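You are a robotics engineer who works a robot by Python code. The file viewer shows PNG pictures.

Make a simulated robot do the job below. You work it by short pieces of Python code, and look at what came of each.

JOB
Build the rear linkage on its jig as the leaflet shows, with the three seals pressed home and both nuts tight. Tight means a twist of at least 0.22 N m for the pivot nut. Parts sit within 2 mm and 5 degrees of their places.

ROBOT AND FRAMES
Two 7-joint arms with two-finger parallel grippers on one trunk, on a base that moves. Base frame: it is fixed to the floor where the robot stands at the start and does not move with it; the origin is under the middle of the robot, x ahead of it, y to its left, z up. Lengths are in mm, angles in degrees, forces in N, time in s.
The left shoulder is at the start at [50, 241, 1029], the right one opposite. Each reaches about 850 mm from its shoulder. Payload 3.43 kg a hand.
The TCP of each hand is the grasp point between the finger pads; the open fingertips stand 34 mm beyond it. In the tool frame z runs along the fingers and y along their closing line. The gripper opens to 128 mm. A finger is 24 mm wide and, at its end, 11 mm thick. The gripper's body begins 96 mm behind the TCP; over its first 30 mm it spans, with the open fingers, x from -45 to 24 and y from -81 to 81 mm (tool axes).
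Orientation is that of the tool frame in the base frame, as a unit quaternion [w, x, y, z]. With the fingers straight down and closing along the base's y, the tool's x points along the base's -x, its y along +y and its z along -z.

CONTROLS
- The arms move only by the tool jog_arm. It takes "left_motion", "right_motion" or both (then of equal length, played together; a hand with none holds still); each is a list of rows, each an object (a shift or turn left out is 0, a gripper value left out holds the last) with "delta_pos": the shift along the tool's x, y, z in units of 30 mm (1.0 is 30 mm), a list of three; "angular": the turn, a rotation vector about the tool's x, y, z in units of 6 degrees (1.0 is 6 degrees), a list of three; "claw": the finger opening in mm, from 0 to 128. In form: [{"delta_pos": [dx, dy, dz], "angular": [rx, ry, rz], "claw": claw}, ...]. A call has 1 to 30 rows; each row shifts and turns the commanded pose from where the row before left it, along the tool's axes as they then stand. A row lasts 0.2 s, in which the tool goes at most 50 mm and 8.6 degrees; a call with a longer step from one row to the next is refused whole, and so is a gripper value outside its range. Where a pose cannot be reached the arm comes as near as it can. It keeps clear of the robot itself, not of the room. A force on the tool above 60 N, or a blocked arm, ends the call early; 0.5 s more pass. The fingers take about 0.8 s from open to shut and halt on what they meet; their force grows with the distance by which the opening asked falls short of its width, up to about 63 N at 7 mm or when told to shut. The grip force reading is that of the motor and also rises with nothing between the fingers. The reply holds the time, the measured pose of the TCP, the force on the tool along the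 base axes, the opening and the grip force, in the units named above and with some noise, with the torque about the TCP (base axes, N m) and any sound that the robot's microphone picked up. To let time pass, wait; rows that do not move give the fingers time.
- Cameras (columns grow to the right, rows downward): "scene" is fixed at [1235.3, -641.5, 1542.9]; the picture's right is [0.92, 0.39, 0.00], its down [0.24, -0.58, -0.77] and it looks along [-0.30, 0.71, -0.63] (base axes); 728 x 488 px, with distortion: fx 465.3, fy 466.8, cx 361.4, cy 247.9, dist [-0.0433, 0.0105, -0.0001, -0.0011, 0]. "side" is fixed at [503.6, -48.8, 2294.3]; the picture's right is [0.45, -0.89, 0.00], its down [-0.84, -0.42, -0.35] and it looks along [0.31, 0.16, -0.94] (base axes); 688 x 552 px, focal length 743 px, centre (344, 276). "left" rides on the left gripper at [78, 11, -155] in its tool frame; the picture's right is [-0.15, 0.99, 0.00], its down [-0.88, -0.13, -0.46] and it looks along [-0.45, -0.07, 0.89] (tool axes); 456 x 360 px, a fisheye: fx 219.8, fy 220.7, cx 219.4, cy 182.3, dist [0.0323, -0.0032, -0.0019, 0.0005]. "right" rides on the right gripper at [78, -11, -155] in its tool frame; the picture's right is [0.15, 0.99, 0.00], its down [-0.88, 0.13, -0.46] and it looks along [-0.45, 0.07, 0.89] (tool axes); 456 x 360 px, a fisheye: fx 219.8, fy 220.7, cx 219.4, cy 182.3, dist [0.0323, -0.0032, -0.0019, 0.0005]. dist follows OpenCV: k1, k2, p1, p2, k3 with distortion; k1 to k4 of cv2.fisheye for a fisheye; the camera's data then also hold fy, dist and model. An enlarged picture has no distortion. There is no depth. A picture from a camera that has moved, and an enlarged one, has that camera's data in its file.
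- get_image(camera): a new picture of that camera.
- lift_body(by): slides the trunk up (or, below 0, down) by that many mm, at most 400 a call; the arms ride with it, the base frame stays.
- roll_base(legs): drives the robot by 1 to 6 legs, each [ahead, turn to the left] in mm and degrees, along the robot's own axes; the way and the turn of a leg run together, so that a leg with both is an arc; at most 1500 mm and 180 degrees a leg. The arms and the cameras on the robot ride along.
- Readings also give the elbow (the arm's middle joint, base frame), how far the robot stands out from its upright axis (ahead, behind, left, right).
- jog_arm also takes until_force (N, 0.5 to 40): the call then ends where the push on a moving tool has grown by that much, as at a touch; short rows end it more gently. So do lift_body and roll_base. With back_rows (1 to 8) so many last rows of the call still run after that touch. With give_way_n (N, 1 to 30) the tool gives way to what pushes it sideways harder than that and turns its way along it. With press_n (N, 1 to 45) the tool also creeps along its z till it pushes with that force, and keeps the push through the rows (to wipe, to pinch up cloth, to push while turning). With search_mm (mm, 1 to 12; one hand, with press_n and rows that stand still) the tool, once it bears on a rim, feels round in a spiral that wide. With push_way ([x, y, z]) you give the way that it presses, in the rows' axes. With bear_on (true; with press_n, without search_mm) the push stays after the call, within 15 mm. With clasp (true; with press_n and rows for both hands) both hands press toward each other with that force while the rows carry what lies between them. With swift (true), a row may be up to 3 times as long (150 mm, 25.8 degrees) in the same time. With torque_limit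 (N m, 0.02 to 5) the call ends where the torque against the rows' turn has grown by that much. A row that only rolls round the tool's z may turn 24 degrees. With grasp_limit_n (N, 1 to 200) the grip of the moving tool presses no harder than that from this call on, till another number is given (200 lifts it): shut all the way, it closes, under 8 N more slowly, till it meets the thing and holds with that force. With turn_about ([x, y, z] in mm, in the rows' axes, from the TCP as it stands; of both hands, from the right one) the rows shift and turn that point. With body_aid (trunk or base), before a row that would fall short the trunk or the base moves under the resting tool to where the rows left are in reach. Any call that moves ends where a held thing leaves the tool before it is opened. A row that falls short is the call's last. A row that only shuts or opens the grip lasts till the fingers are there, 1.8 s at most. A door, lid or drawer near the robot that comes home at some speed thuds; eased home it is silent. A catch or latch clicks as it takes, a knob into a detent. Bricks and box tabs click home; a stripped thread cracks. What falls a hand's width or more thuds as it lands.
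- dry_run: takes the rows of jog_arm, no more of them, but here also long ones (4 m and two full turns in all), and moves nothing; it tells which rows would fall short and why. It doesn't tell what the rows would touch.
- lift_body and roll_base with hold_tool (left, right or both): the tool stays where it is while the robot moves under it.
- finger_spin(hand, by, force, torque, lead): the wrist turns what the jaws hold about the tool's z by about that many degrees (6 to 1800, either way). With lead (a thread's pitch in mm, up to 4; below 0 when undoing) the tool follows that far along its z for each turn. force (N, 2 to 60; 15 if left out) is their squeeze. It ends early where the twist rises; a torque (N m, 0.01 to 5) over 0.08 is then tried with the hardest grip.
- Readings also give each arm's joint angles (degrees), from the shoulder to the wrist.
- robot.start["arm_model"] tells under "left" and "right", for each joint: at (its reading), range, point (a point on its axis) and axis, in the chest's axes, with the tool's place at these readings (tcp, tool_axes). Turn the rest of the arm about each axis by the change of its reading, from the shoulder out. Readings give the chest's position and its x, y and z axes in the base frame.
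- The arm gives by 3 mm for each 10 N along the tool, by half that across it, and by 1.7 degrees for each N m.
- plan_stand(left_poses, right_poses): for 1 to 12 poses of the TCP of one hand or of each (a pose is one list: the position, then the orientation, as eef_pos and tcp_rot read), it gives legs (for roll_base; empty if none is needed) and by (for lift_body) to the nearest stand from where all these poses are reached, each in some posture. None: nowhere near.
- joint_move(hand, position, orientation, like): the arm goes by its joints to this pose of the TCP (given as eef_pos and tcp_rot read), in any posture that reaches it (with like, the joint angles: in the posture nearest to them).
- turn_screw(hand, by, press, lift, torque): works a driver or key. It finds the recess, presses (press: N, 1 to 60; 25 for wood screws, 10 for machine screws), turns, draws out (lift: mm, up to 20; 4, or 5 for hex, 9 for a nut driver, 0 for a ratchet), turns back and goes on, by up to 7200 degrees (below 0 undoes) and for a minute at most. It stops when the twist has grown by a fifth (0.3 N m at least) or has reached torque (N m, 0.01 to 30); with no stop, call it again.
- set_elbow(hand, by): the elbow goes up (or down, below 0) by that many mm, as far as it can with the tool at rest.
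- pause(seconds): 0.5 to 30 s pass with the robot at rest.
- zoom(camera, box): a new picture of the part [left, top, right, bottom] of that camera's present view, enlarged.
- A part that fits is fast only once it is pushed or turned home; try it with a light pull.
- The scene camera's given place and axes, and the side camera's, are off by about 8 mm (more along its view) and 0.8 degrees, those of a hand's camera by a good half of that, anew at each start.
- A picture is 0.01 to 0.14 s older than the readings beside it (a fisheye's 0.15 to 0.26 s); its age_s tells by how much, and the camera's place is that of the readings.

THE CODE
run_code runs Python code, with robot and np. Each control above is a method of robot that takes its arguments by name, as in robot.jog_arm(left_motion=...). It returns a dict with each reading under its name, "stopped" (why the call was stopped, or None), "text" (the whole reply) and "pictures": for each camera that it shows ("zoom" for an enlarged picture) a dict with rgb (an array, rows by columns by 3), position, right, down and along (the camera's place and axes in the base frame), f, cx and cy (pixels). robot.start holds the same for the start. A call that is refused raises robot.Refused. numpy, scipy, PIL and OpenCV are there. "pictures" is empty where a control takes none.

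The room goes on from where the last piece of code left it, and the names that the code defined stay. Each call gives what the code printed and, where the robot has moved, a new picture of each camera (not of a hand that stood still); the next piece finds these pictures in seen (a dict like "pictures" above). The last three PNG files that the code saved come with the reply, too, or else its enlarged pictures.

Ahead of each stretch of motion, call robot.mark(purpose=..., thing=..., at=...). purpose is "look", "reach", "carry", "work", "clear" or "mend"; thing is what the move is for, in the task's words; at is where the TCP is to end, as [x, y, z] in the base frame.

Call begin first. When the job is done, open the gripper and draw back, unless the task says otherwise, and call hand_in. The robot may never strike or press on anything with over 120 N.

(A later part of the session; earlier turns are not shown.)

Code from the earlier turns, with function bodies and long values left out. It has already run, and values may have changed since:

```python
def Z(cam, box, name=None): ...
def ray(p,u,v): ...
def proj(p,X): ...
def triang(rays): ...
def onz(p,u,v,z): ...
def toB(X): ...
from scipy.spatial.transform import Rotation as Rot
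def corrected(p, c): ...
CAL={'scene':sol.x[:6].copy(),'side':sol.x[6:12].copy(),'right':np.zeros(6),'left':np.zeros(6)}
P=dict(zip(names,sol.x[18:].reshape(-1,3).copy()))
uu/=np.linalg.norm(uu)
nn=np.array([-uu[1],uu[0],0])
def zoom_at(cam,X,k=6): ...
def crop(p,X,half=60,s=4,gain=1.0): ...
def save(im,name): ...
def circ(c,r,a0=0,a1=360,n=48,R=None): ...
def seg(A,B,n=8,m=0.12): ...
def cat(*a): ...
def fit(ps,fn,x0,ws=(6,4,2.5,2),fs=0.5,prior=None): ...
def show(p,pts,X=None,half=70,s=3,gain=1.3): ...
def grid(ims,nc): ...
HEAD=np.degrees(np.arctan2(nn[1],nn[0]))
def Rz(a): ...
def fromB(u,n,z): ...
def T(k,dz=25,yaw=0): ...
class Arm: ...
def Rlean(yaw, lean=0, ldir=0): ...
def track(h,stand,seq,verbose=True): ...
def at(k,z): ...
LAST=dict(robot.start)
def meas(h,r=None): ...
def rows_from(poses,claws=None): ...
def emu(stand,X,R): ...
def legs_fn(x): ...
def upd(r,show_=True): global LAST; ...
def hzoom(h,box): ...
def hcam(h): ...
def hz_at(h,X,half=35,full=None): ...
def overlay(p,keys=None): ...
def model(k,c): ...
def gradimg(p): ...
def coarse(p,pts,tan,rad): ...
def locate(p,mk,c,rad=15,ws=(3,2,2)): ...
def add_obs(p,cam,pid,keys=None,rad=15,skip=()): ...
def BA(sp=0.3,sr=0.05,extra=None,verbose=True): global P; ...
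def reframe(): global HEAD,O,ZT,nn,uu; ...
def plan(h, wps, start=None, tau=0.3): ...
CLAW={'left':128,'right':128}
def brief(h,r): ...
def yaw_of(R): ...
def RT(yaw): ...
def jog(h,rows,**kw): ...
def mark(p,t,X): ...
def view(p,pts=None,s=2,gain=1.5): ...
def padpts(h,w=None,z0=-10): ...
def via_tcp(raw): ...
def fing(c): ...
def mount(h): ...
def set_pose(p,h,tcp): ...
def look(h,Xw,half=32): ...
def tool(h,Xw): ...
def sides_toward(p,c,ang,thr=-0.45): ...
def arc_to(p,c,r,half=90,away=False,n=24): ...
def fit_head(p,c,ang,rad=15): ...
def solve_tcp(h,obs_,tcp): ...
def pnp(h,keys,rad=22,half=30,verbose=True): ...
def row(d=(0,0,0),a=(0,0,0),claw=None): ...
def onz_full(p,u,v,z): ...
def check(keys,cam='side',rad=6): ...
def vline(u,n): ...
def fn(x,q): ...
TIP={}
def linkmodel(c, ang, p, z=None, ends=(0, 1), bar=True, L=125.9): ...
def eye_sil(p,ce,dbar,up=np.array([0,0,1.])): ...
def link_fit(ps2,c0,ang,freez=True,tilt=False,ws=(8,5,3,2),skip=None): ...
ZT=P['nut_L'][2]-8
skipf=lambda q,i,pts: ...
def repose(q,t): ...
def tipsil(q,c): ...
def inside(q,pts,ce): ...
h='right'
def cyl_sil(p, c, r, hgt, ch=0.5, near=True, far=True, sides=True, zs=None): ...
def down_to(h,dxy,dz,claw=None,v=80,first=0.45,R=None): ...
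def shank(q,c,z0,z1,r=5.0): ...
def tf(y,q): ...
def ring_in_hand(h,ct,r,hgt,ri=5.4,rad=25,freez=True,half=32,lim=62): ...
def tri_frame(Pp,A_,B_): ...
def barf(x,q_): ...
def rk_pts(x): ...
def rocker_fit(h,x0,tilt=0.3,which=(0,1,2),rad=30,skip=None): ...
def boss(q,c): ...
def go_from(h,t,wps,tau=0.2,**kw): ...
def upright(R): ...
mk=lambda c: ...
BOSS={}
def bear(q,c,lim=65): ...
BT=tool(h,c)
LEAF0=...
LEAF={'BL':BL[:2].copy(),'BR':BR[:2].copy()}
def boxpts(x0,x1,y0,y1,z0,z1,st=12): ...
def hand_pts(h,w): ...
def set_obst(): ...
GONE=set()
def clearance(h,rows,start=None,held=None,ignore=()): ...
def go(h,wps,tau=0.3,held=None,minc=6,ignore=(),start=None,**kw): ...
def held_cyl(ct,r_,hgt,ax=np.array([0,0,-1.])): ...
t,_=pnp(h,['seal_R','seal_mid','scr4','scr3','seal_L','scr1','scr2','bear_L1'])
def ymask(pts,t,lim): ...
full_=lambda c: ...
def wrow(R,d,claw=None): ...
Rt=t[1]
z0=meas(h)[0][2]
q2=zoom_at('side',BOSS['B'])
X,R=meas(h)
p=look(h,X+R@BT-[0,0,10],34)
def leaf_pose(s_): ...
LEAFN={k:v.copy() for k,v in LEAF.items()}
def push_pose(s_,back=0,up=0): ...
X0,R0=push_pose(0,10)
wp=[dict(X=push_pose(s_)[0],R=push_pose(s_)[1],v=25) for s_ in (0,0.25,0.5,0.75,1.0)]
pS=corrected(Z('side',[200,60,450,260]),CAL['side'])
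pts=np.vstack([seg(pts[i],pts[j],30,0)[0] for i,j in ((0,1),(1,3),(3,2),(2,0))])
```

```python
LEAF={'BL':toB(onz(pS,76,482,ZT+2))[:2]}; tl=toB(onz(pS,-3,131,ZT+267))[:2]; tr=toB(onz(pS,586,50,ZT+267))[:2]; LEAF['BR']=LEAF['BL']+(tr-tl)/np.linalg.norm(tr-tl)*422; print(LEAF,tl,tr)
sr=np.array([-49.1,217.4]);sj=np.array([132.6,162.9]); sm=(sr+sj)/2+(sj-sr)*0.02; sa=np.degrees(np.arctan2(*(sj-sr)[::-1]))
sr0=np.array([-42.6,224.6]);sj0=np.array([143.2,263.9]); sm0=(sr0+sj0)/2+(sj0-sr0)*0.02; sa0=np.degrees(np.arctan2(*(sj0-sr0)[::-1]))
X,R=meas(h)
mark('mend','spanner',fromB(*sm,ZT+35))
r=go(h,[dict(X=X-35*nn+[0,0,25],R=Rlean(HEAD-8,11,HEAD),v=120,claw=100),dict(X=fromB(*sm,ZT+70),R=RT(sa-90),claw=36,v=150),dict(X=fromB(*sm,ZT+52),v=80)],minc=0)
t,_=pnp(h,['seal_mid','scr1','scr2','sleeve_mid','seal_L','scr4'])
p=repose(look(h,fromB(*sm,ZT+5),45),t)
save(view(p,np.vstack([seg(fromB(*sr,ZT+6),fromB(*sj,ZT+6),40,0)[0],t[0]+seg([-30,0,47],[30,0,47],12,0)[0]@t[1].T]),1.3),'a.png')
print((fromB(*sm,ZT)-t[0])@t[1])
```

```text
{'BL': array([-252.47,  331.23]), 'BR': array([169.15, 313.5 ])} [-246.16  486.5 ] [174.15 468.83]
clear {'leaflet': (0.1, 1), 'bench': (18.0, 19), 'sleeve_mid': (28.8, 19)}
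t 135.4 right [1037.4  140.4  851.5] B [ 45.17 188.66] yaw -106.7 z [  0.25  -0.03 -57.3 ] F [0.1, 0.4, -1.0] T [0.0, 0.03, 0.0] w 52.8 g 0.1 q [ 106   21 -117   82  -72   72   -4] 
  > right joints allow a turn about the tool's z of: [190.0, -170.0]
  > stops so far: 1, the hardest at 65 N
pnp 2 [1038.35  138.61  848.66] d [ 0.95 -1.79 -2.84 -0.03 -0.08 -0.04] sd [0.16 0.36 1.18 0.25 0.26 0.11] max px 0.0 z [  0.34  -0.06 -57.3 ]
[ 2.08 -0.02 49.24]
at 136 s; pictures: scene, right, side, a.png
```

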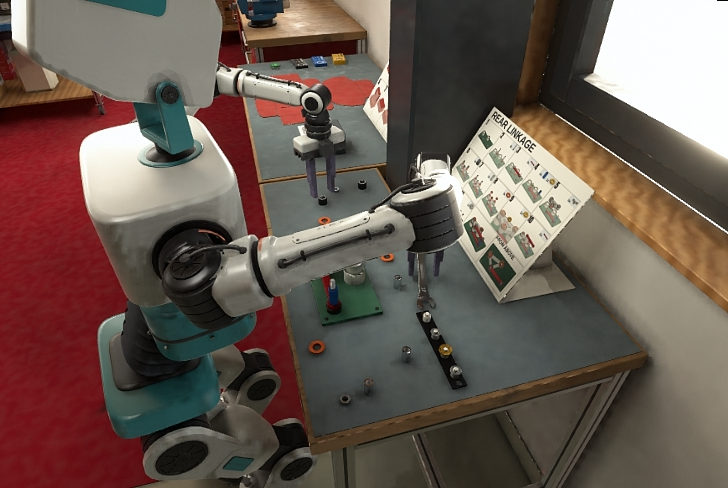

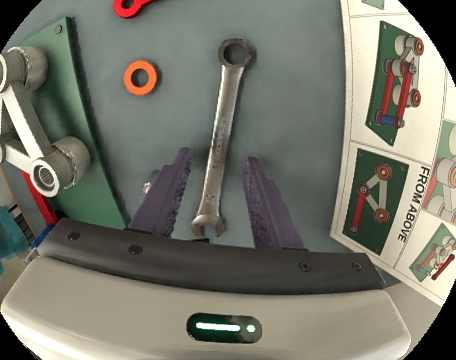

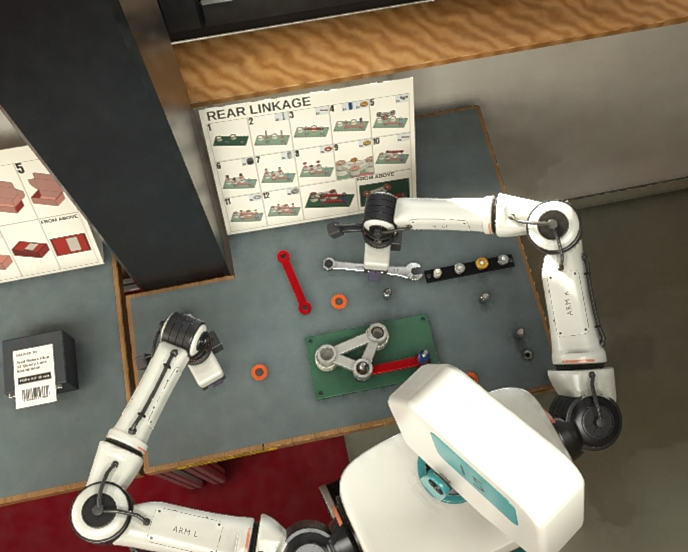

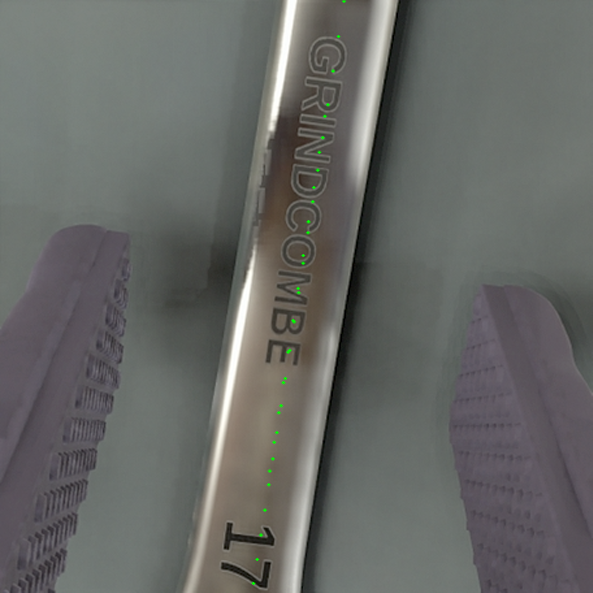

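```python
print(CLAW)
r=jog(h,[row((0,0,5),claw=32),row((0,0,5)),row((0,0,3.5)),row((0,0,1.5))],until_force=3)
if r['stopped'] or r['right_wrist_force'][2]>2: jog(h,[row((0,0,-1))])
r=jog(h,[row(claw=0)],grasp_limit_n=200)
if 10<LAST['right_width']<20:
    X,R=meas(h); X1=X+(sm0-sm)[0]*uu+(sm0-sm)[1]*nn; R1=Rz(sa0-sa)@R
    mark('mend','spanner',X1)
    r=go(h,[dict(X=X+[0,0,10]+4*nn,v=50),dict(X=X1+[0,0,10],R=R1,v=90),dict(X=X1+[0,0,3],v=50)],tau=0.2)
    r=jog(h,[row((0,0,1.5))]*4,until_force=3)
```

```text
{'left': 44.0, 'right': 36.0}
t 137.2 right [1038.8  141.   836. ] B [ 45.57 190.13] yaw -106.7 z [  0.32   0.06 -57.3 ] F [0.4, 0.0, 1.0] T [0.04, -0.01, -0.03] w 31.8 g 0.1 q [ 104   20 -117   82  -73   71   -4] 
  > right joints allow a turn about the tool's z of: [190.0, -170.0]
  > stops so far: 1, the hardest at 65 N
t 137.7 right [1038.8  141.   835.9] B [ 45.57 190.13] yaw -106.7 z [  0.32   0.06 -57.3 ] F [-0.2, -0.2, -0.1] T [-0.01, 0.03, 0.0] w 17.0 g 63.3 q [ 104   20 -117   82  -73   71   -4] 
  > right joints allow a turn about the tool's z of: [190.0, -170.0]
  > stops so far: 1, the hardest at 65 N
clear {'bench': (2.4, 0), 'sleeve_mid': (33.3, 0)}
t 139.6 right [1087.7  167.   839.4] B [ 55.62 244.59] yaw -78.3 z [  0.19   0.18 -57.3 ] F [0.0, 0.0, -0.9] T [0.01, -0.03, -0.02] w 17.0 g 63.2 q [ 100   19 -113   67  -73   76  -44] 
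  > right joints allow a turn about the tool's z of: [220.0, -130.0]
  > stops so far: 1, the hardest at 65 N
t 141.0 right [1086.8  168.8  835.4] B [ 53.66 245.01] yaw -78.4 z [  0.15   0.07 -57.3 ] F [-0.4, -1.7, 0.6] T [0.03, 0.01, -0.03] w 17.0 g 63.1 q [ 100   18 -113   67  -73   75  -44] STOP stopped in row 4 (right hand): the force on the tool changed by as much as was asked; the commanded pose now lies on the row's line, as far along as the tool got
  > right joints allow a turn about the tool's z of: [220.0, -130.0]
  > stops so far: 1, the hardest at 65 N
  > stopped in row 4 (right hand): the force on the tool changed by as much as was asked; the commanded pose now lies on the row's line, as far along as the tool got
at 141 s; pictures: scene, right, side
```

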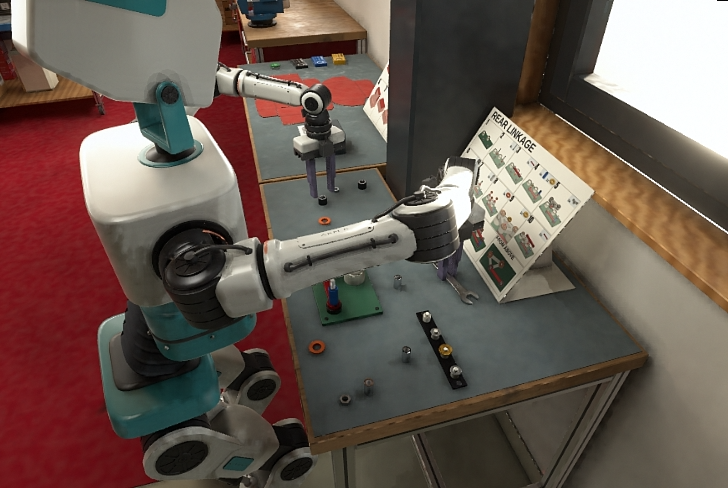

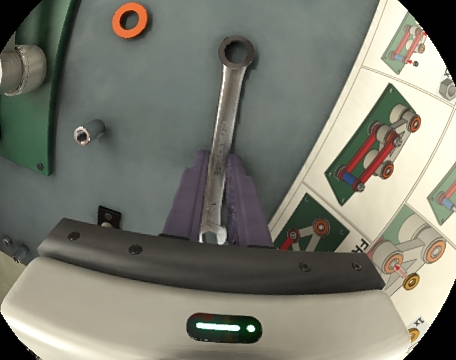

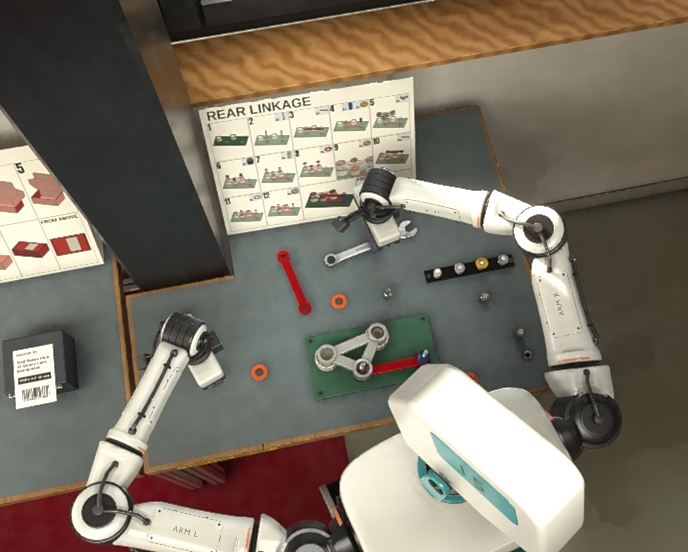

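```python
X,R=meas(h)
mark('clear','spanner',at('sleeve_R1',877))
jog(h,[row(claw=32)])
r=go(h,[dict(X=X+[0,0,60],v=150),dict(X=at('sleeve_R1',905),R=RT(-70),v=220),dict(X=at('sleeve_R1',877),v=120)])
h='left'
def bear(q,c,lim=65): return cat(circ(c,8.9,n=30),circ(c,10.04,n=30),arc_to(q,c-[0,0,0.5],12.96,lim,True,20))
t,_=pnp(h,['nut_L','bear_L2','seal_L','seal_mid','scr3','scr1'])
p=repose(look(h,P['bear_L1'],32),t); c,e,fr=locate(p,lambda c:bear(p,c),P['bear_L1'],30); off=(c-t[0])@t[1]; print(c-P['bear_L1'],e,fr,off)
save(view(p,bear(p,c)[0],1.2),'a.png')
```

```text
t 141.8 right [1086.8  168.8  835.4] B [ 53.66 245.01] yaw -78.0 z [  0.08   0.22 -57.3 ] F [0.6, 0.0, 0.6] T [0.01, 0.01, -0.01] w 32.0 g 0.1 q [ 100   18 -113   67  -73   75  -44] 
  > right joints allow a turn about the tool's z of: [220.0, -130.0]
  > stops so far: 1, the hardest at 65 N
clear {'bench': (1.9, 0), 'sleeve_R1': (15.4, 13)}
t 144.7 right [1077.1  -96.1  878.2] B [255.06  72.66] yaw -70.0 z [  0.25   0.05 -57.3 ] F [0.4, -0.6, 0.1] T [-0.05, -0.02, 0.0] w 32.0 g 0.0 q [ 118   68 -119  127  -83   82  -41] 
  > right joints allow a turn about the tool's z of: [210.0, -130.0]
  > stops so far: 1, the hardest at 65 N
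pnp 3 [681.36 331.86 864.89] d [-2.64 -1.14 -1.21  0.48 -0.21  0.09] sd [0.33 0.26 0.38 0.13 0.36 0.07] max px 6.7 z [  0.06   0.4  -57.3 ]
[-0.04 -0.48  0.  ] 0.23981983466876433 1.0 [ 1.22 -1.34 45.32]
at 145 s; pictures: scene, right, side, a.png
```

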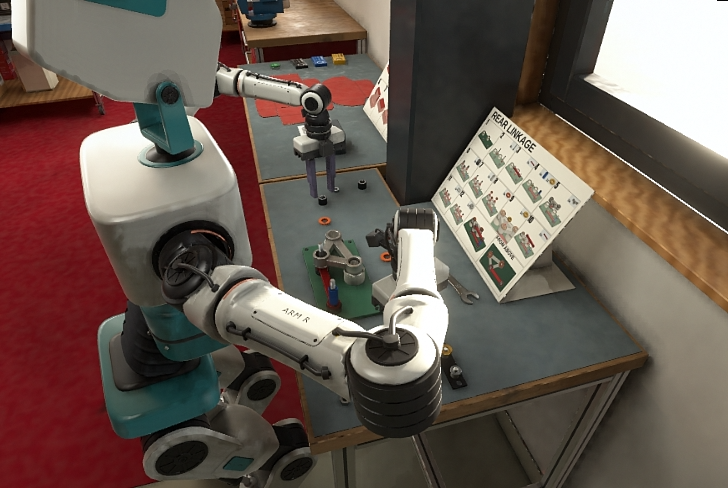

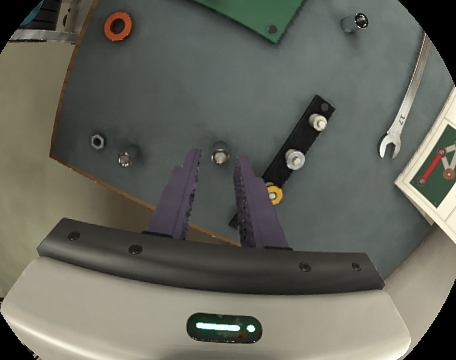

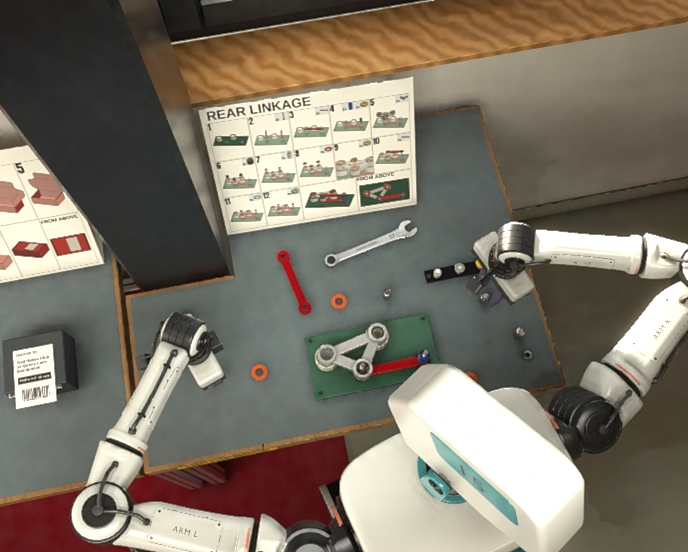

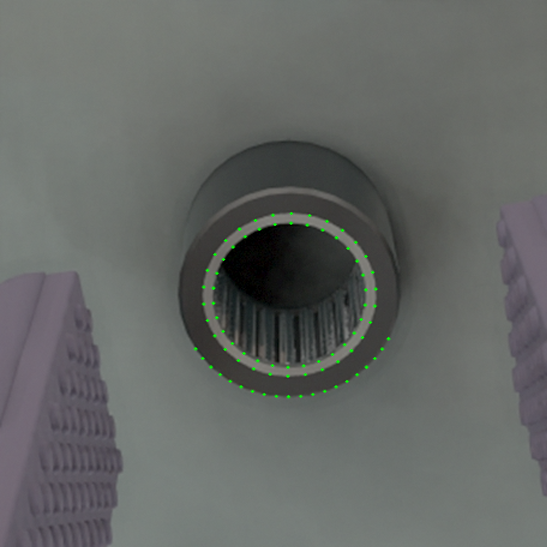

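```python
EST={'left':t,'right':None}
_jog=jog
def jog(h,rows,**kw):
    m0=meas(h); e0=EST[h] or m0
    r=_jog(h,rows,**kw)
    if r['stopped'] or any(k in kw for k in ('press_n','give_way_n','search_mm')):
        m1=meas(h); EST[h]=(e0[0]+m1[0]-m0[0],e0[1])
    else:
        X,R=e0
        for rw in rows: X=X+R@np.array(rw['delta_pos'])*30; R=R@Rot.from_rotvec(np.radians(np.array(rw['angular'])*6)).as_matrix()
        EST[h]=(X,R)
    return r
def brief(h,r):
    X,R=meas(h,r)
    print('t',r['time'],h,'B',toB(X),'yaw %.1f'%yaw_of(R),'z',R[:2,2]*57.3,'F',r[h+'_wrist_force'],'T',r[h+'_torque'],'w',r[h+'_width'],'g',r[h+'_grasp_force'],'q',np.round(r[h+'_joint angles']).astype(int),'STOP' if r['stopped'] else '')
    for l in r['text'].split('\n'):
        if not l.startswith(('time','left_','right_','trunk','robot x','stands out','chest','stops so far','left joints','right joints')): print('  >',l[:260] if 'as much as was asked' not in l else l[:18])
def est(h):
    m=meas(h); e=EST[h]
    if e is None: return m
    return e[0]*0.7+m[0]*0.3,Rot.from_matrix([e[1],m[1]]).mean().as_matrix()
def goe(h,wps,**kw):
    EST[h]=est(h); return go(h,wps,start=EST[h],**kw)
def descend_rows(dxy,dz,step=6,claw=None):
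    n=max(2,int(np.ceil(dz/step))); w=np.ones(n+1); w[0]=0.6; w[-1]=0.4; w=w/w.sum()*dz
    rows=[row((0,0,v)) for v in w]; k=2 if n>3 else 1
    for i in range(k): rows[i]=row((dxy[0]/k,dxy[1]/k,w[i]))
    if claw is not None: rows[0]['claw']=float(claw)
    return rows
mark('reach','needle bearing',at('bear_L1',846))
r=jog(h,descend_rows(off[:2],off[2]-27,claw=36)+[row(claw=0)],grasp_limit_n=30)
def bear_in_hand(h,ct):
    X,R=meas(h); c0=X+R@ct; p=look(h,c0-[0,0,8],32); c,e,fr=locate(p,lambda c:bear(p,c,55),c0,20)
    fn=lambda x,q:cat(bear(q,x,55),arc_to(q,x-[0,0,19.4],12.96,55,False,20))
    x,e,n=fit(p,fn,c,ws=(4,3,2),prior=lambda y:[(y[2]-c0[2])/1.5]); return tool(h,x),e,p,fn(x,p)[0]
BT,e,p,pts=bear_in_hand(h,np.array([0,0,27.])); print(BT,e)
assert 23<LAST[h+'_width']<27
GONE.add('bear_L1'); set_obst()
X,R=est(h); R2=RT(-90); tg=BOSS['A']+[0,0,26]-R2@BT
mark('carry','needle bearing',tg-[0,0,19])
r=goe(h,[dict(X=X+[0,0,55],v=140),dict(X=tg+[0,0,25],R=R2,v=220),dict(X=tg,v=80)],held=held_cyl(BT,13,20),minc=4)
JK=['seal_R','seal_mid','seal_L','scr1','scr2','scr3','scr4','sleeve_mid','bear_L2','nut_L']
t,_=pnp(h,JK)
BT,e,p,pts=bear_in_hand(h,BT); print(BT,e); pp=repose(p,t); cm=t[0]+t[1]@BT; print('offset',toB(BOSS['A'])-toB(cm),'est err',t[0]-EST[h][0])
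q=zoom_at('scene',BOSS['A']+[0,0,10])
pts=np.vstack([circ(BOSS['A']-[0,0,.6],19)[0],circ(cm,10.05)[0],circ(cm-[0,0,19.4],12.96)[0]])
save(grid([view(pp,pts,1.3),show(q,pts,BOSS['A']+[0,0,10],60,5,1.6)],2),'a.png')
```

```text
t 147.3 left B [-327.36   29.79  848.1 ] yaw -70.6 z [-0.14 -0.08] F [-0.6, -0.6, -0.6] T [0.0, -0.01, 0.02] w 24.5 g 30.5 q [  99   58 -104  105   93  -83  -37] 
[-0.63 -0.04 26.59] 0.23186461903575428
clear {'bench': (1.0, 0), 'bossA': (6.0, 12)}
t 150.0 left B [-93.74  10.38 917.4 ] yaw -89.9 z [ 0.05 -0.15] F [0.2, -0.2, -0.1] T [0.02, -0.02, -0.01] w 24.5 g 30.4 q [106  27 -96 112 103 -85 -19] 
pnp 4 [810.93 135.53 917.26] d [-0.47 -2.77 -0.14  0.21  0.1  -0.02] sd [0.24 0.63 0.42 0.31 0.1  0.05] max px 1.4 z [ -0.04   0.05 -57.3 ]
[-0.58  0.01 26.35] 0.24454436055451217
offset [ -2.2    1.22 -27.53] est err [ 0.43 -2.57  1.29]
at 150 s; pictures: scene, left, side, a.png
```

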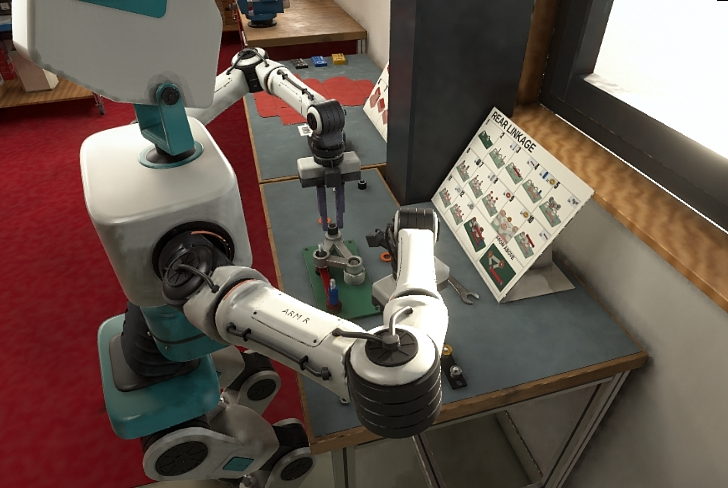

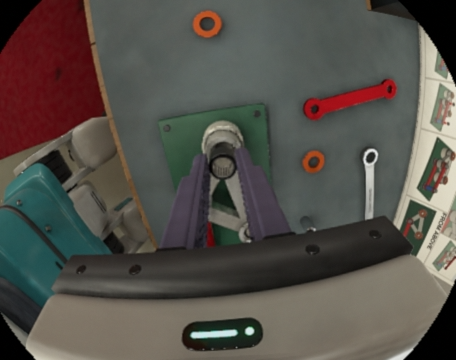

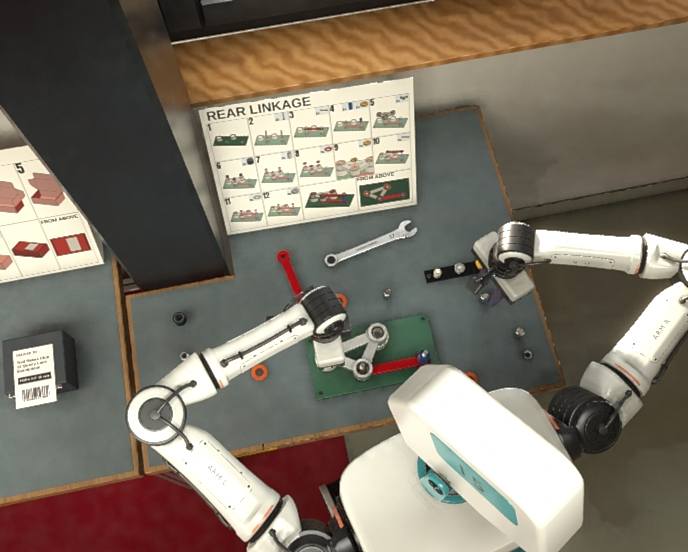

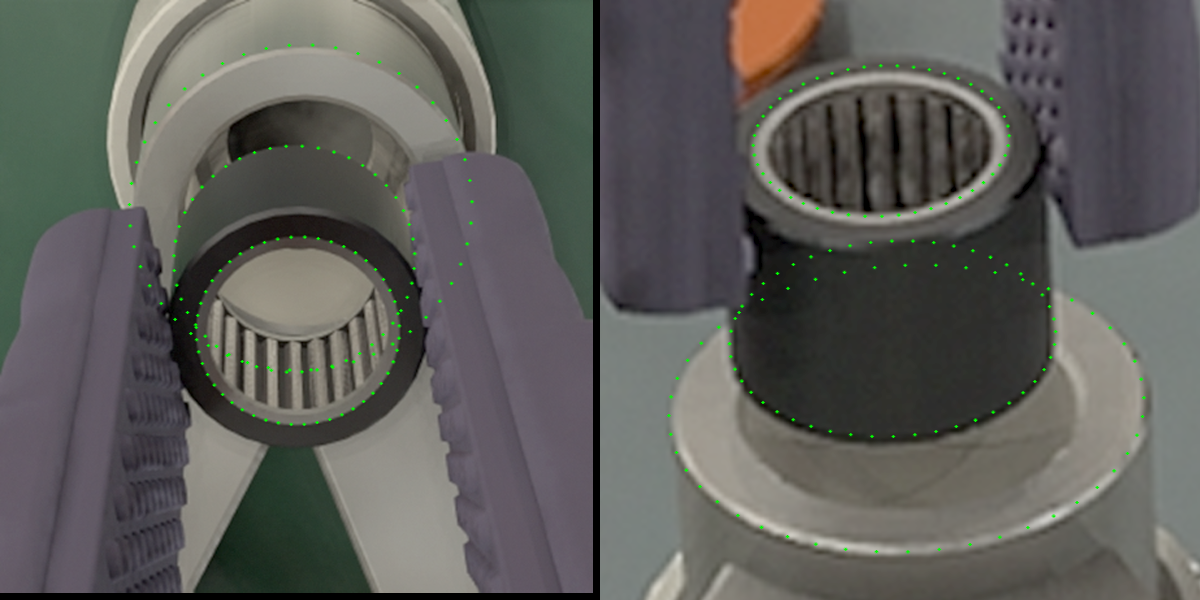

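```python
def insert(h,t,d,depth,pre,force=4,step=3,extra=3.5):
    # d: lateral shift (world), pre: free fall allowed while shifting
    EST[h]=t; R=t[1]; z0=meas(h)[0][2]; d=np.r_[d[:2],0]
    rows=[wrow(R,d+[0,0,-pre*0.4]),wrow(R,[0,0,-pre*0.6])]; rest=depth-pre-3
    while rest>0.5:
        s_=min(rest,step if len(rows)<5 else 5); rows.append(wrow(R,[0,0,-s_])); rest-=s_
    rows+=[wrow(R,[0,0,-(3+extra)/3])]*3
    r=jog(h,rows,until_force=force); dz=z0-meas(h)[0][2]; print('went down',round(dz,1),'of',round(depth,1)); return dz,r
dz,r=insert(h,t,BOSS['A']-cm,cm[2]-BOSS['A'][2]-(34-BT[2]),4)
if dz>17:
    X,R=est(h); mark('clear','needle bearing',X+[0,0,45])
    jog(h,[row(claw=34)])
    p=look(h,BOSS['A'],32); q=zoom_at('scene',BOSS['A'])
    save(grid([view(p,None,1),crop(q,BOSS['A'],57,4,1.6)[0]],2),'a.png')
    mark('reach','needle bearing',at('bear_L2',846))
    r=goe(h,[dict(X=X+[0,0,40],v=130),dict(X=at('bear_L2',895),R=RT(0),claw=40,v=220),dict(X=at('bear_L2',865),v=110)],ignore=('bossA',))
    p=look(h,P['bear_L2'],32); c,e,fr=locate(p,lambda c:bear(p,c),P['bear_L2'],40); print(e,fr,tool(h,c))
    t,_=pnp(h,['nut_L','bear_L2','seal_L','seal_mid','scr3','scr1'])
    save(view(p,bear(p,c)[0],1),'b.png')
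```

```text
t 151.5 left B [-96.51  11.56 911.7 ] yaw -90.0 z [ 0.05 -0.15] F [-0.1, 0.3, 0.0] T [-0.02, 0.01, -0.02] w 24.5 g 30.9 q [105  27 -97 112 102 -85 -20] STOP
  > stopped in row 5 (
went down 5.7 of 19.9
at 152 s; pictures: scene, left, side
```

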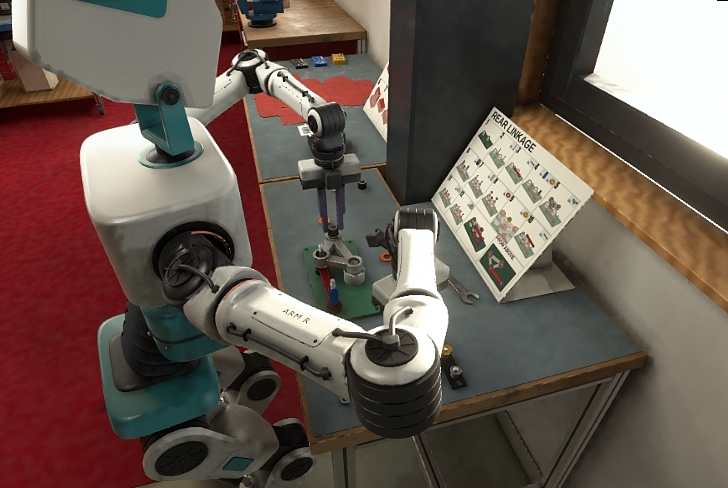

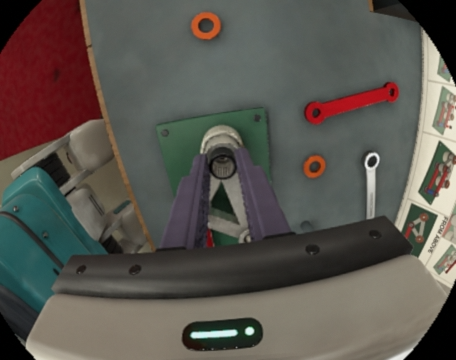

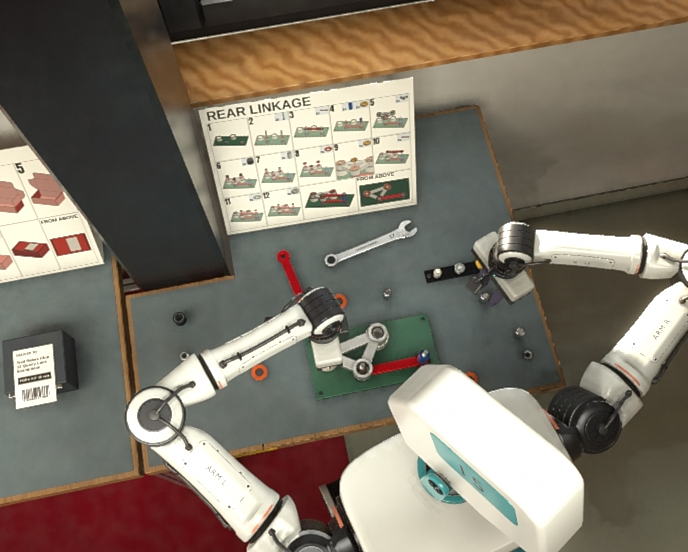

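```python
t,_=pnp(h,JK)
BT2,e,p,pts=bear_in_hand(h,BT); print(BT2,e); pp=repose(p,t); cm=t[0]+t[1]@BT2
q=zoom_at('scene',BOSS['A']+[0,0,10])
fb=lambda x,q_:cat(arc_to(q_,x-[0,0,19.4],12.96,65,False,24),circ(x,10.04,n=24))
x,e,n=fit([pp,q],fb,cm,ws=(3,2,2)); print('bearing',toB(x),e)
fa=lambda y,q_:cat(arc_to(q_,y,14.1,50,False,20),arc_to(q_,y,18.4,65,False,20)) if q_ is pp else cat(arc_to(q_,y-[0,0,.6],19,85,False,30),arc_to(q_,y-[0,0,.9],13.2,60,False,20))
y,e,n=fit([pp,q],fa,BOSS['A'],ws=(3,2,2)); print('boss',toB(y),toB(BOSS['A']),e)
save(grid([view(pp,np.vstack([fb(x,pp)[0],fa(y,pp)[0]]),1.5),show(q,np.vstack([fb(x,q)[0],fa(y,q)[0]]),BOSS['A']+[0,0,5],57,6,1.6)],2),'a.png')
```

```text
pnp 4 [809.73 137.5  908.68] d [-0.87 -3.7  -3.02  1.15 -0.05  0.06] sd [0.16 0.42 0.23 0.22 0.07 0.02] max px 0.4 z [  0.1    0.99 -57.29]
[-0.39  0.03 25.97] 0.38639188010464964
bearing [-94.68   9.13 883.68] 0.3922590395609736
boss [-93.2    9.62 863.26] [-93.51   9.52 863.39] 0.3860026103959362
at 152 s; pictures: a.png
```

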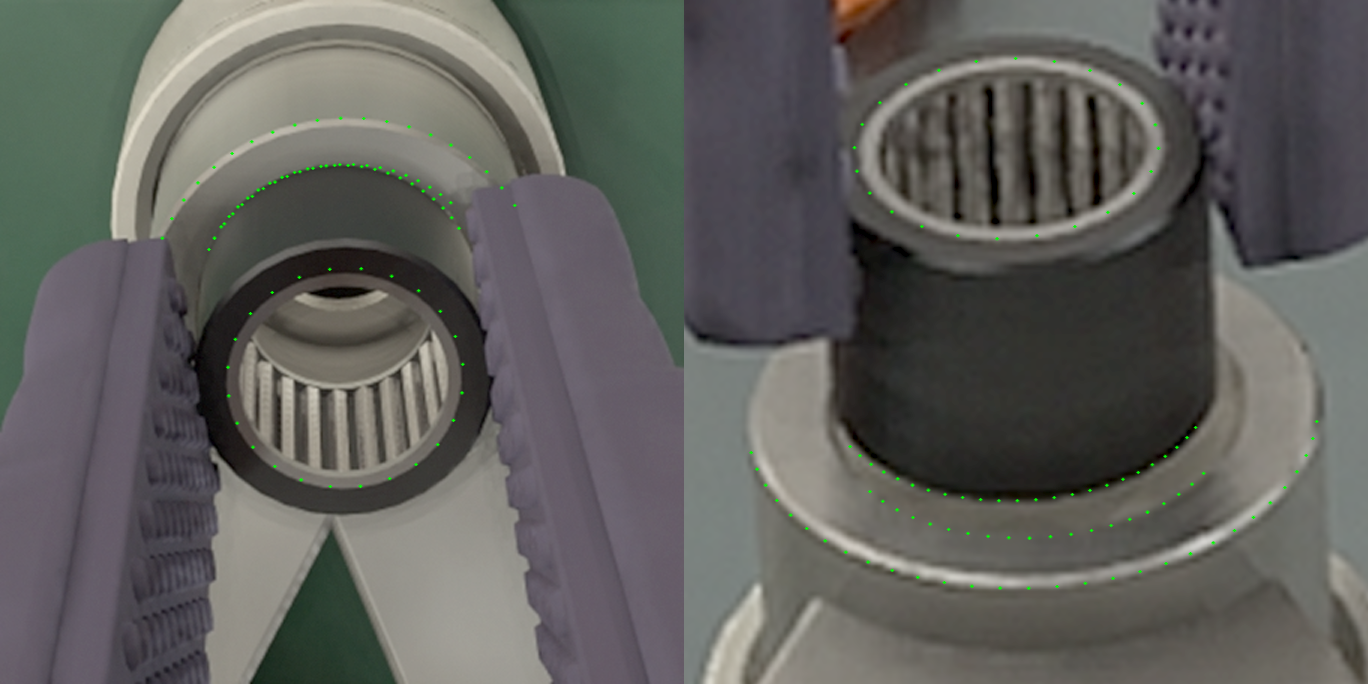

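```python
R=meas(h)[1]; t=(t[0],R); EST[h]=t; z0=meas(h)[0][2]
d=y-x
r=jog(h,[wrow(R,[d[0],d[1],0.6]),wrow(R,[0,0,-1.5]),wrow(R,[0,0,-2.5]),wrow(R,[0,0,-3])]+[wrow(R,[0,0,-2.2])]*5,until_force=5)
dz=z0-meas(h)[0][2]; print(dz)
if dz>9:
    X,R=est(h); mark('clear','needle bearing',X+[0,0,45])
    jog(h,[row(claw=34)])
    p=look(h,BOSS['A'],32); q=zoom_at('scene',BOSS['A'])
    save(grid([view(p,None,1),crop(q,BOSS['A'],57,4,1.6)[0]],2),'a.png')
    mark('reach','needle bearing',at('bear_L2',846))
    r=goe(h,[dict(X=X+[0,0,40],v=130),dict(X=at('bear_L2',895),R=RT(0),claw=40,v=220),dict(X=at('bear_L2',865),v=110)],ignore=('bossA',))
    p=look(h,P['bear_L2'],32); c,e,fr=locate(p,lambda c:bear(p,c),P['bear_L2'],40); print(e,fr,tool(h,c))
    t,_=pnp(h,['nut_L','bear_L2','seal_L','seal_mid','scr3','scr1'])
    save(view(p,bear(p,c)[0],1),'b.png')
```

```text
t 154.0 left B [-95.36  12.69 897.4 ] yaw -90.0 z [ 0.05 -0.15] F [-0.5, -1.0, 1.0] T [0.03, -0.01, 0.04] w 24.5 g 30.6 q [103  27 -98 112 100 -84 -19] STOP
  > stopped in row 9 (
14.300000000000068
t 154.8 left B [-95.36  12.69 897.4 ] yaw -90.0 z [ 0.05 -0.15] F [0.1, -0.7, 0.0] T [0.01, 0.02, 0.0] w 34.6 g 0.0 q [103  27 -98 112 100 -84 -19] 
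clear {'bench': (31.6, 18), 'bear_L2': (13.4, 18)}
t 158.8 left B [-377.7   160.31  866.4 ] yaw 0.1 z [-0.62  0.03] F [0.4, 0.1, 1.0] T [-0.01, 0.02, 0.0] w 39.4 g 0.1 q [  98   37 -106   62  101  -84   10] 
0.24721964454533782 0.9875 [ 0.96 -2.37 46.84]
pnp 6 [750.11 455.81 866.7 ] d [-2.09  1.91  0.3   0.22  0.09 -0.02] sd [0.16 0.16 0.45 0.09 0.05 0.03] max px 1.3 z [ -0.7    0.25 -57.3 ]
at 159 s; pictures: scene, left, side, a.png, b.png
```

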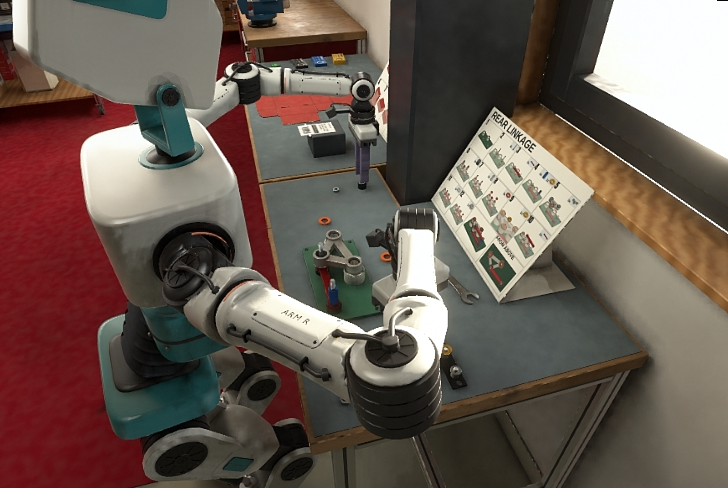

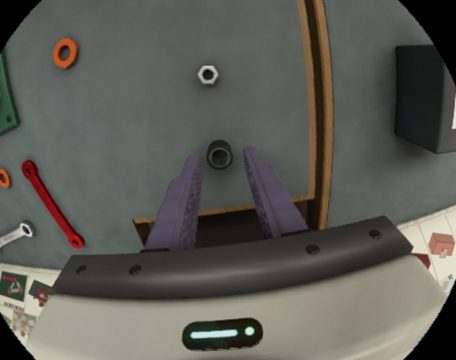

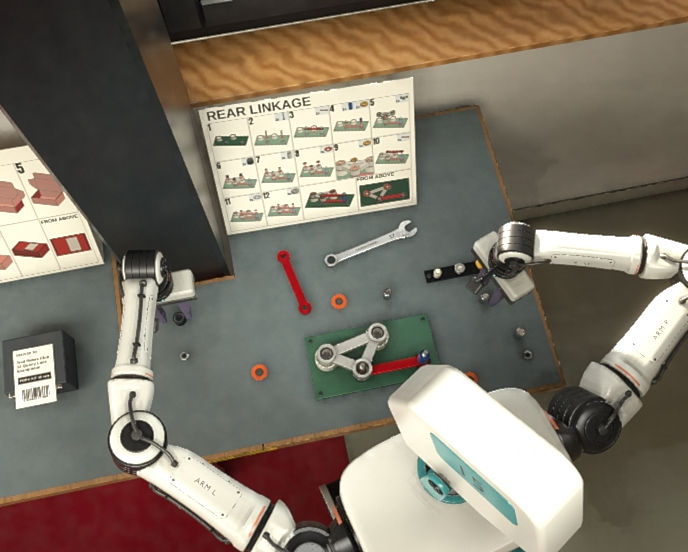

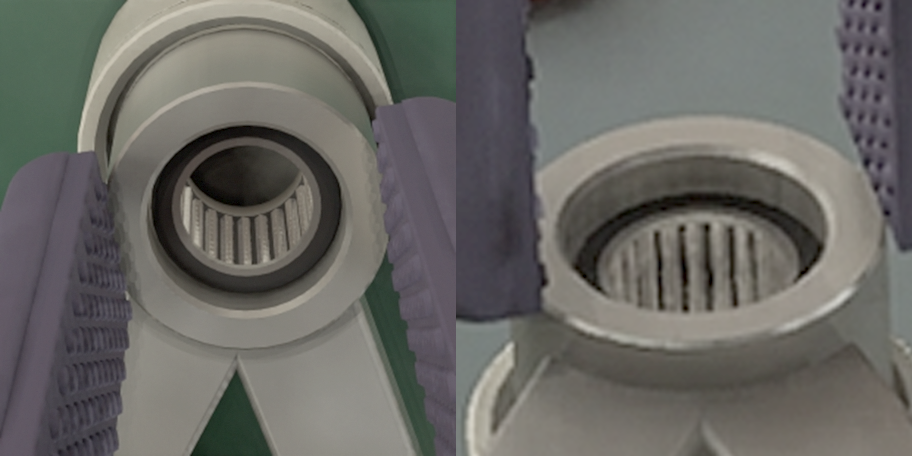

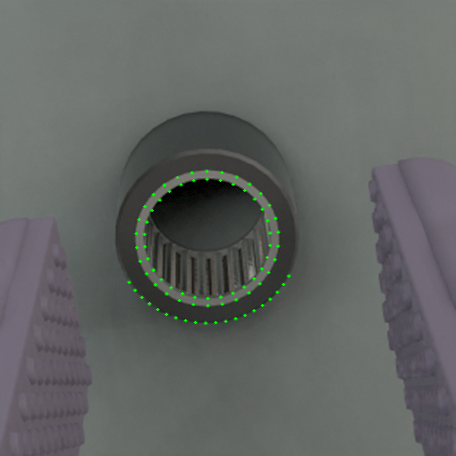

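```python
EST[h]=t; off=tool(h,c); 
def level_rows(rows,R):
    a=np.degrees(Rot.from_matrix(R.T@upright(R)).as_rotvec())
    rows[0]['angular']=[float(v)/6 for v in a]; return rows
X,R=est(h); lat=R@off; lat=upright(R).T@np.r_[lat[:2],0]
r=jog(h,level_rows(descend_rows(lat[:2],off[2]-27,claw=36),R)+[row(claw=0)],grasp_limit_n=30)
BT,e,p,pts=bear_in_hand(h,np.array([0,0,27.])); print(BT,e)
assert 23<LAST[h+'_width']<27
GONE.add('bear_L2'); set_obst()
X,R=est(h); R2=RT(-90); tg=np.r_[BOSS['P'][:2],893.2+25]-R2@BT
mark('carry','needle bearing',np.r_[tg[:2],897.5])
r=goe(h,[dict(X=X+[0,0,55]-10*nn,v=140),dict(X=fromB(-290,95,945),R=RT(-15),v=220),dict(X=tg+[0,0,20],R=R2,v=220),dict(X=tg,v=80)],held=held_cyl(BT,13,20),minc=4)
JK=['seal_R','seal_mid','seal_L','scr1','scr2','scr3','scr4','sleeve_mid','nut_L']
def two_view_bear(k,t):
    BT2,e,p,pts=bear_in_hand(h,BT); pp=repose(p,t); cm=t[0]+t[1]@BT2
    q=zoom_at('scene',(BOSS[k]+cm)/2)
    fb=lambda x,q_:cat(arc_to(q_,x-[0,0,19.4],12.96,65,False,24),circ(x,10.04,n=24))
    c2,e,fr=locate(q,lambda c:fb(c,q),cm,6); c3,er=triang([ray(pp,*proj(pp,cm)),ray(q,*proj(q,c2))])
    x,e,n=fit([pp,q],fb,c3,ws=(3,2,2)); print('bearing',toB(x),'pnp',toB(cm),round(e,2),np.round(er,2))
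    return x,pp,q,fb
t,_=pnp(h,JK); x,pp,q,fb=two_view_bear('P',t); print('offset',toB(BOSS['P'])-toB(x))
pts=np.vstack([circ(BOSS['P']-[0,0,.6],19)[0],circ(TIP['sockP'],3.65,n=16)[0]])
save(grid([view(pp,np.vstack([pts,fb(x,pp)[0]]),1.3),show(q,np.vstack([pts,fb(x,q)[0]]),BOSS['P']+[0,0,28],98,3,1.6)],2),'a.png')
```

```text
t 161.4 left B [-377.15  159.24  847.4 ] yaw 0.1 z [ 0.69 -0.24] F [-0.3, 0.1, 0.3] T [-0.01, 0.02, 0.02] w 24.0 g 30.6 q [  96   38 -105   63  100  -82   11] 
[ 0.54  0.01 25.08] 0.21998788156587396
clear {'bench': (2.4, 0), 'boltP': (5.0, 19), 'bossP': (34.8, 19)}
t 165.6 left B [-28.79 -35.33 944.7 ] yaw -89.8 z [ 0.16 -0.46] F [0.5, 0.4, -1.1] T [0.02, 0.01, 0.01] w 24.0 g 30.5 q [108  18 -90 116 107 -87  -6] 
pnp 5 [814.05  55.71 942.8 ] d [-1.95 -3.29 -1.9   0.23 -0.47 -0.17] sd [0.5  0.31 0.46 0.12 0.19 0.04] max px 1.2 z [  0.63  -0.24 -57.3 ]
bearing [-27.98 -38.44 918.59] pnp [-27.69 -38.82 917.48] 0.45 [0.38 0.38]
offset [ -1.9    4.39 -55.2 ]
at 166 s; pictures: scene, left, side, a.png
```

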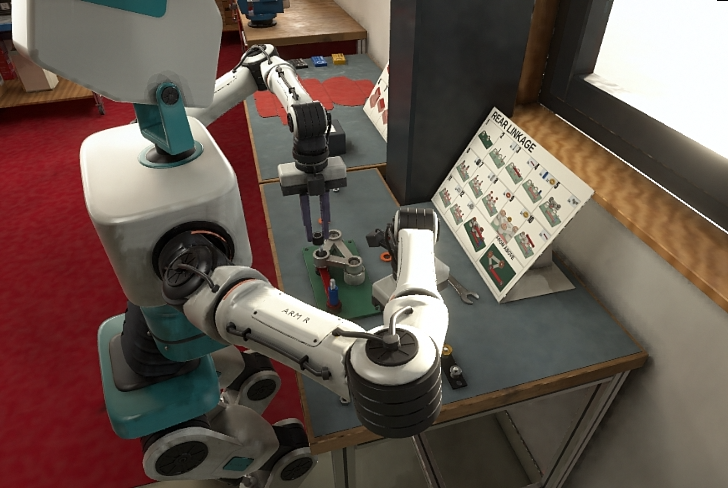

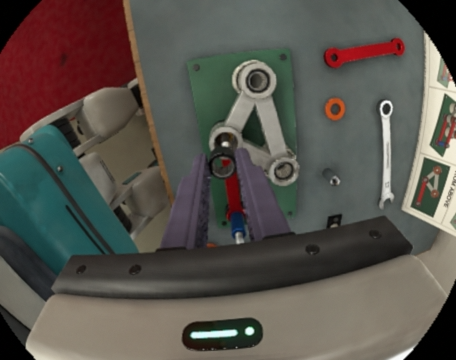

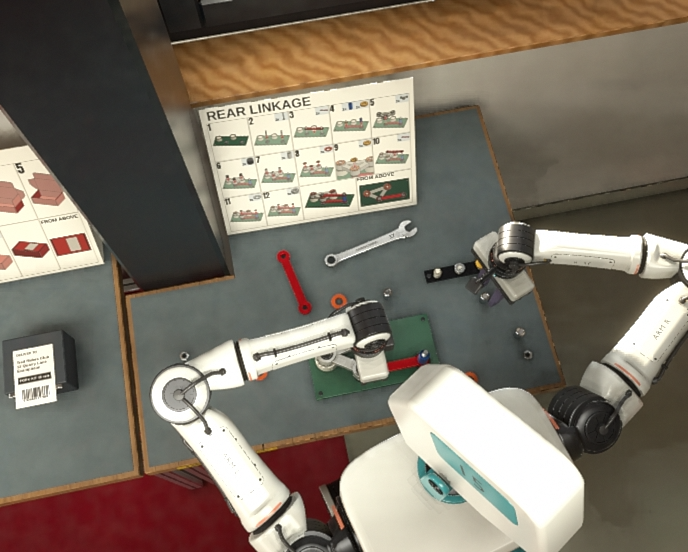

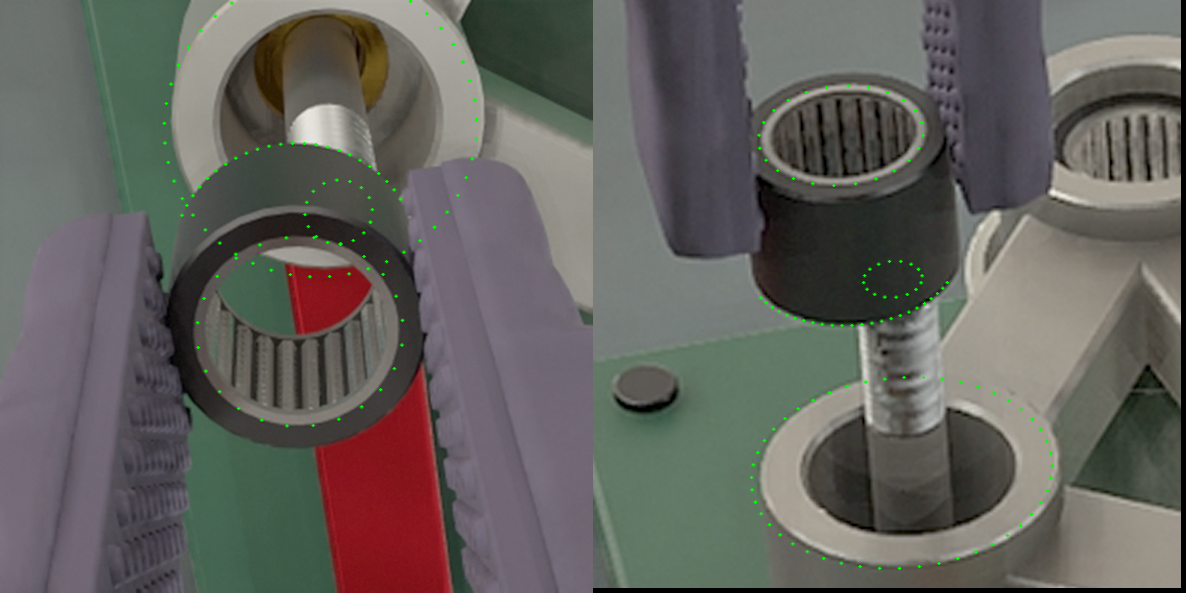

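```python
EST[h]=(t[0],est(h)[1]); R=EST[h][1]
d=-2.1*uu+5.2*nn
r=jog(h,[wrow(R,d*0.8+[0,0,-1]),wrow(R,d*0.2+[0,0,-3])]+[wrow(R,[0,0,-5])]*5+[wrow(R,[0,0,-3.2])],until_force=4)
def boss_two(k,pp,q):
    fa=lambda y,q_:cat(arc_to(q_,y,18.4,65,False,20)) if q_ is pp else cat(arc_to(q_,y-[0,0,.6],19,85,False,30))
    z=BOSS[k][2]
    ya,e1,fr=locate(pp,lambda c:fa(c,pp),BOSS[k],8); yb,e2,fr=locate(q,lambda c:fa(c,q),BOSS[k],4); print('boss hand',toB(ya),round(e1,2),'scene',toB(yb),round(e2,2))
    return (ya+yb)/2,fa
t,_=pnp(h,JK); x,pp,q,fb=two_view_bear('P',t); y,fa=boss_two('P',pp,q); print('offset',toB(y)-toB(x))
save(grid([view(pp,np.vstack([fa(y,pp)[0],fb(x,pp)[0]]),1.3),show(q,np.vstack([fa(y,q)[0],fb(x,q)[0]]),BOSS['P']+[0,0,10],74,4,1.6)],2),'a.png')
```

```text
t 167.6 left B [-30.9  -28.67 912.4 ] yaw -89.8 z [ 0.26 -0.25] F [0.0, -0.4, -1.1] T [-0.01, 0.01, -0.02] w 24.0 g 30.3 q [105  18 -94 116 103 -84  -6] 
pnp 6 [818.43  62.02 911.88] d [-1.47 -2.78 -0.52 -0.08 -0.29 -0.07] sd [0.23 0.19 0.18 0.07 0.11 0.03] max px 3.0 z [  0.55  -0.33 -57.3 ]
bearing [-29.88 -31.46 886.43] pnp [-30.08 -31.5  886.94] 0.45 [0.05 0.05]
boss hand [-30.69 -32.63 863.39] 0.04 scene [-29.83 -32.81 863.39] 0.04
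offset [ -0.38  -1.26 -23.04]
at 168 s; pictures: scene, left, side, a.png
```

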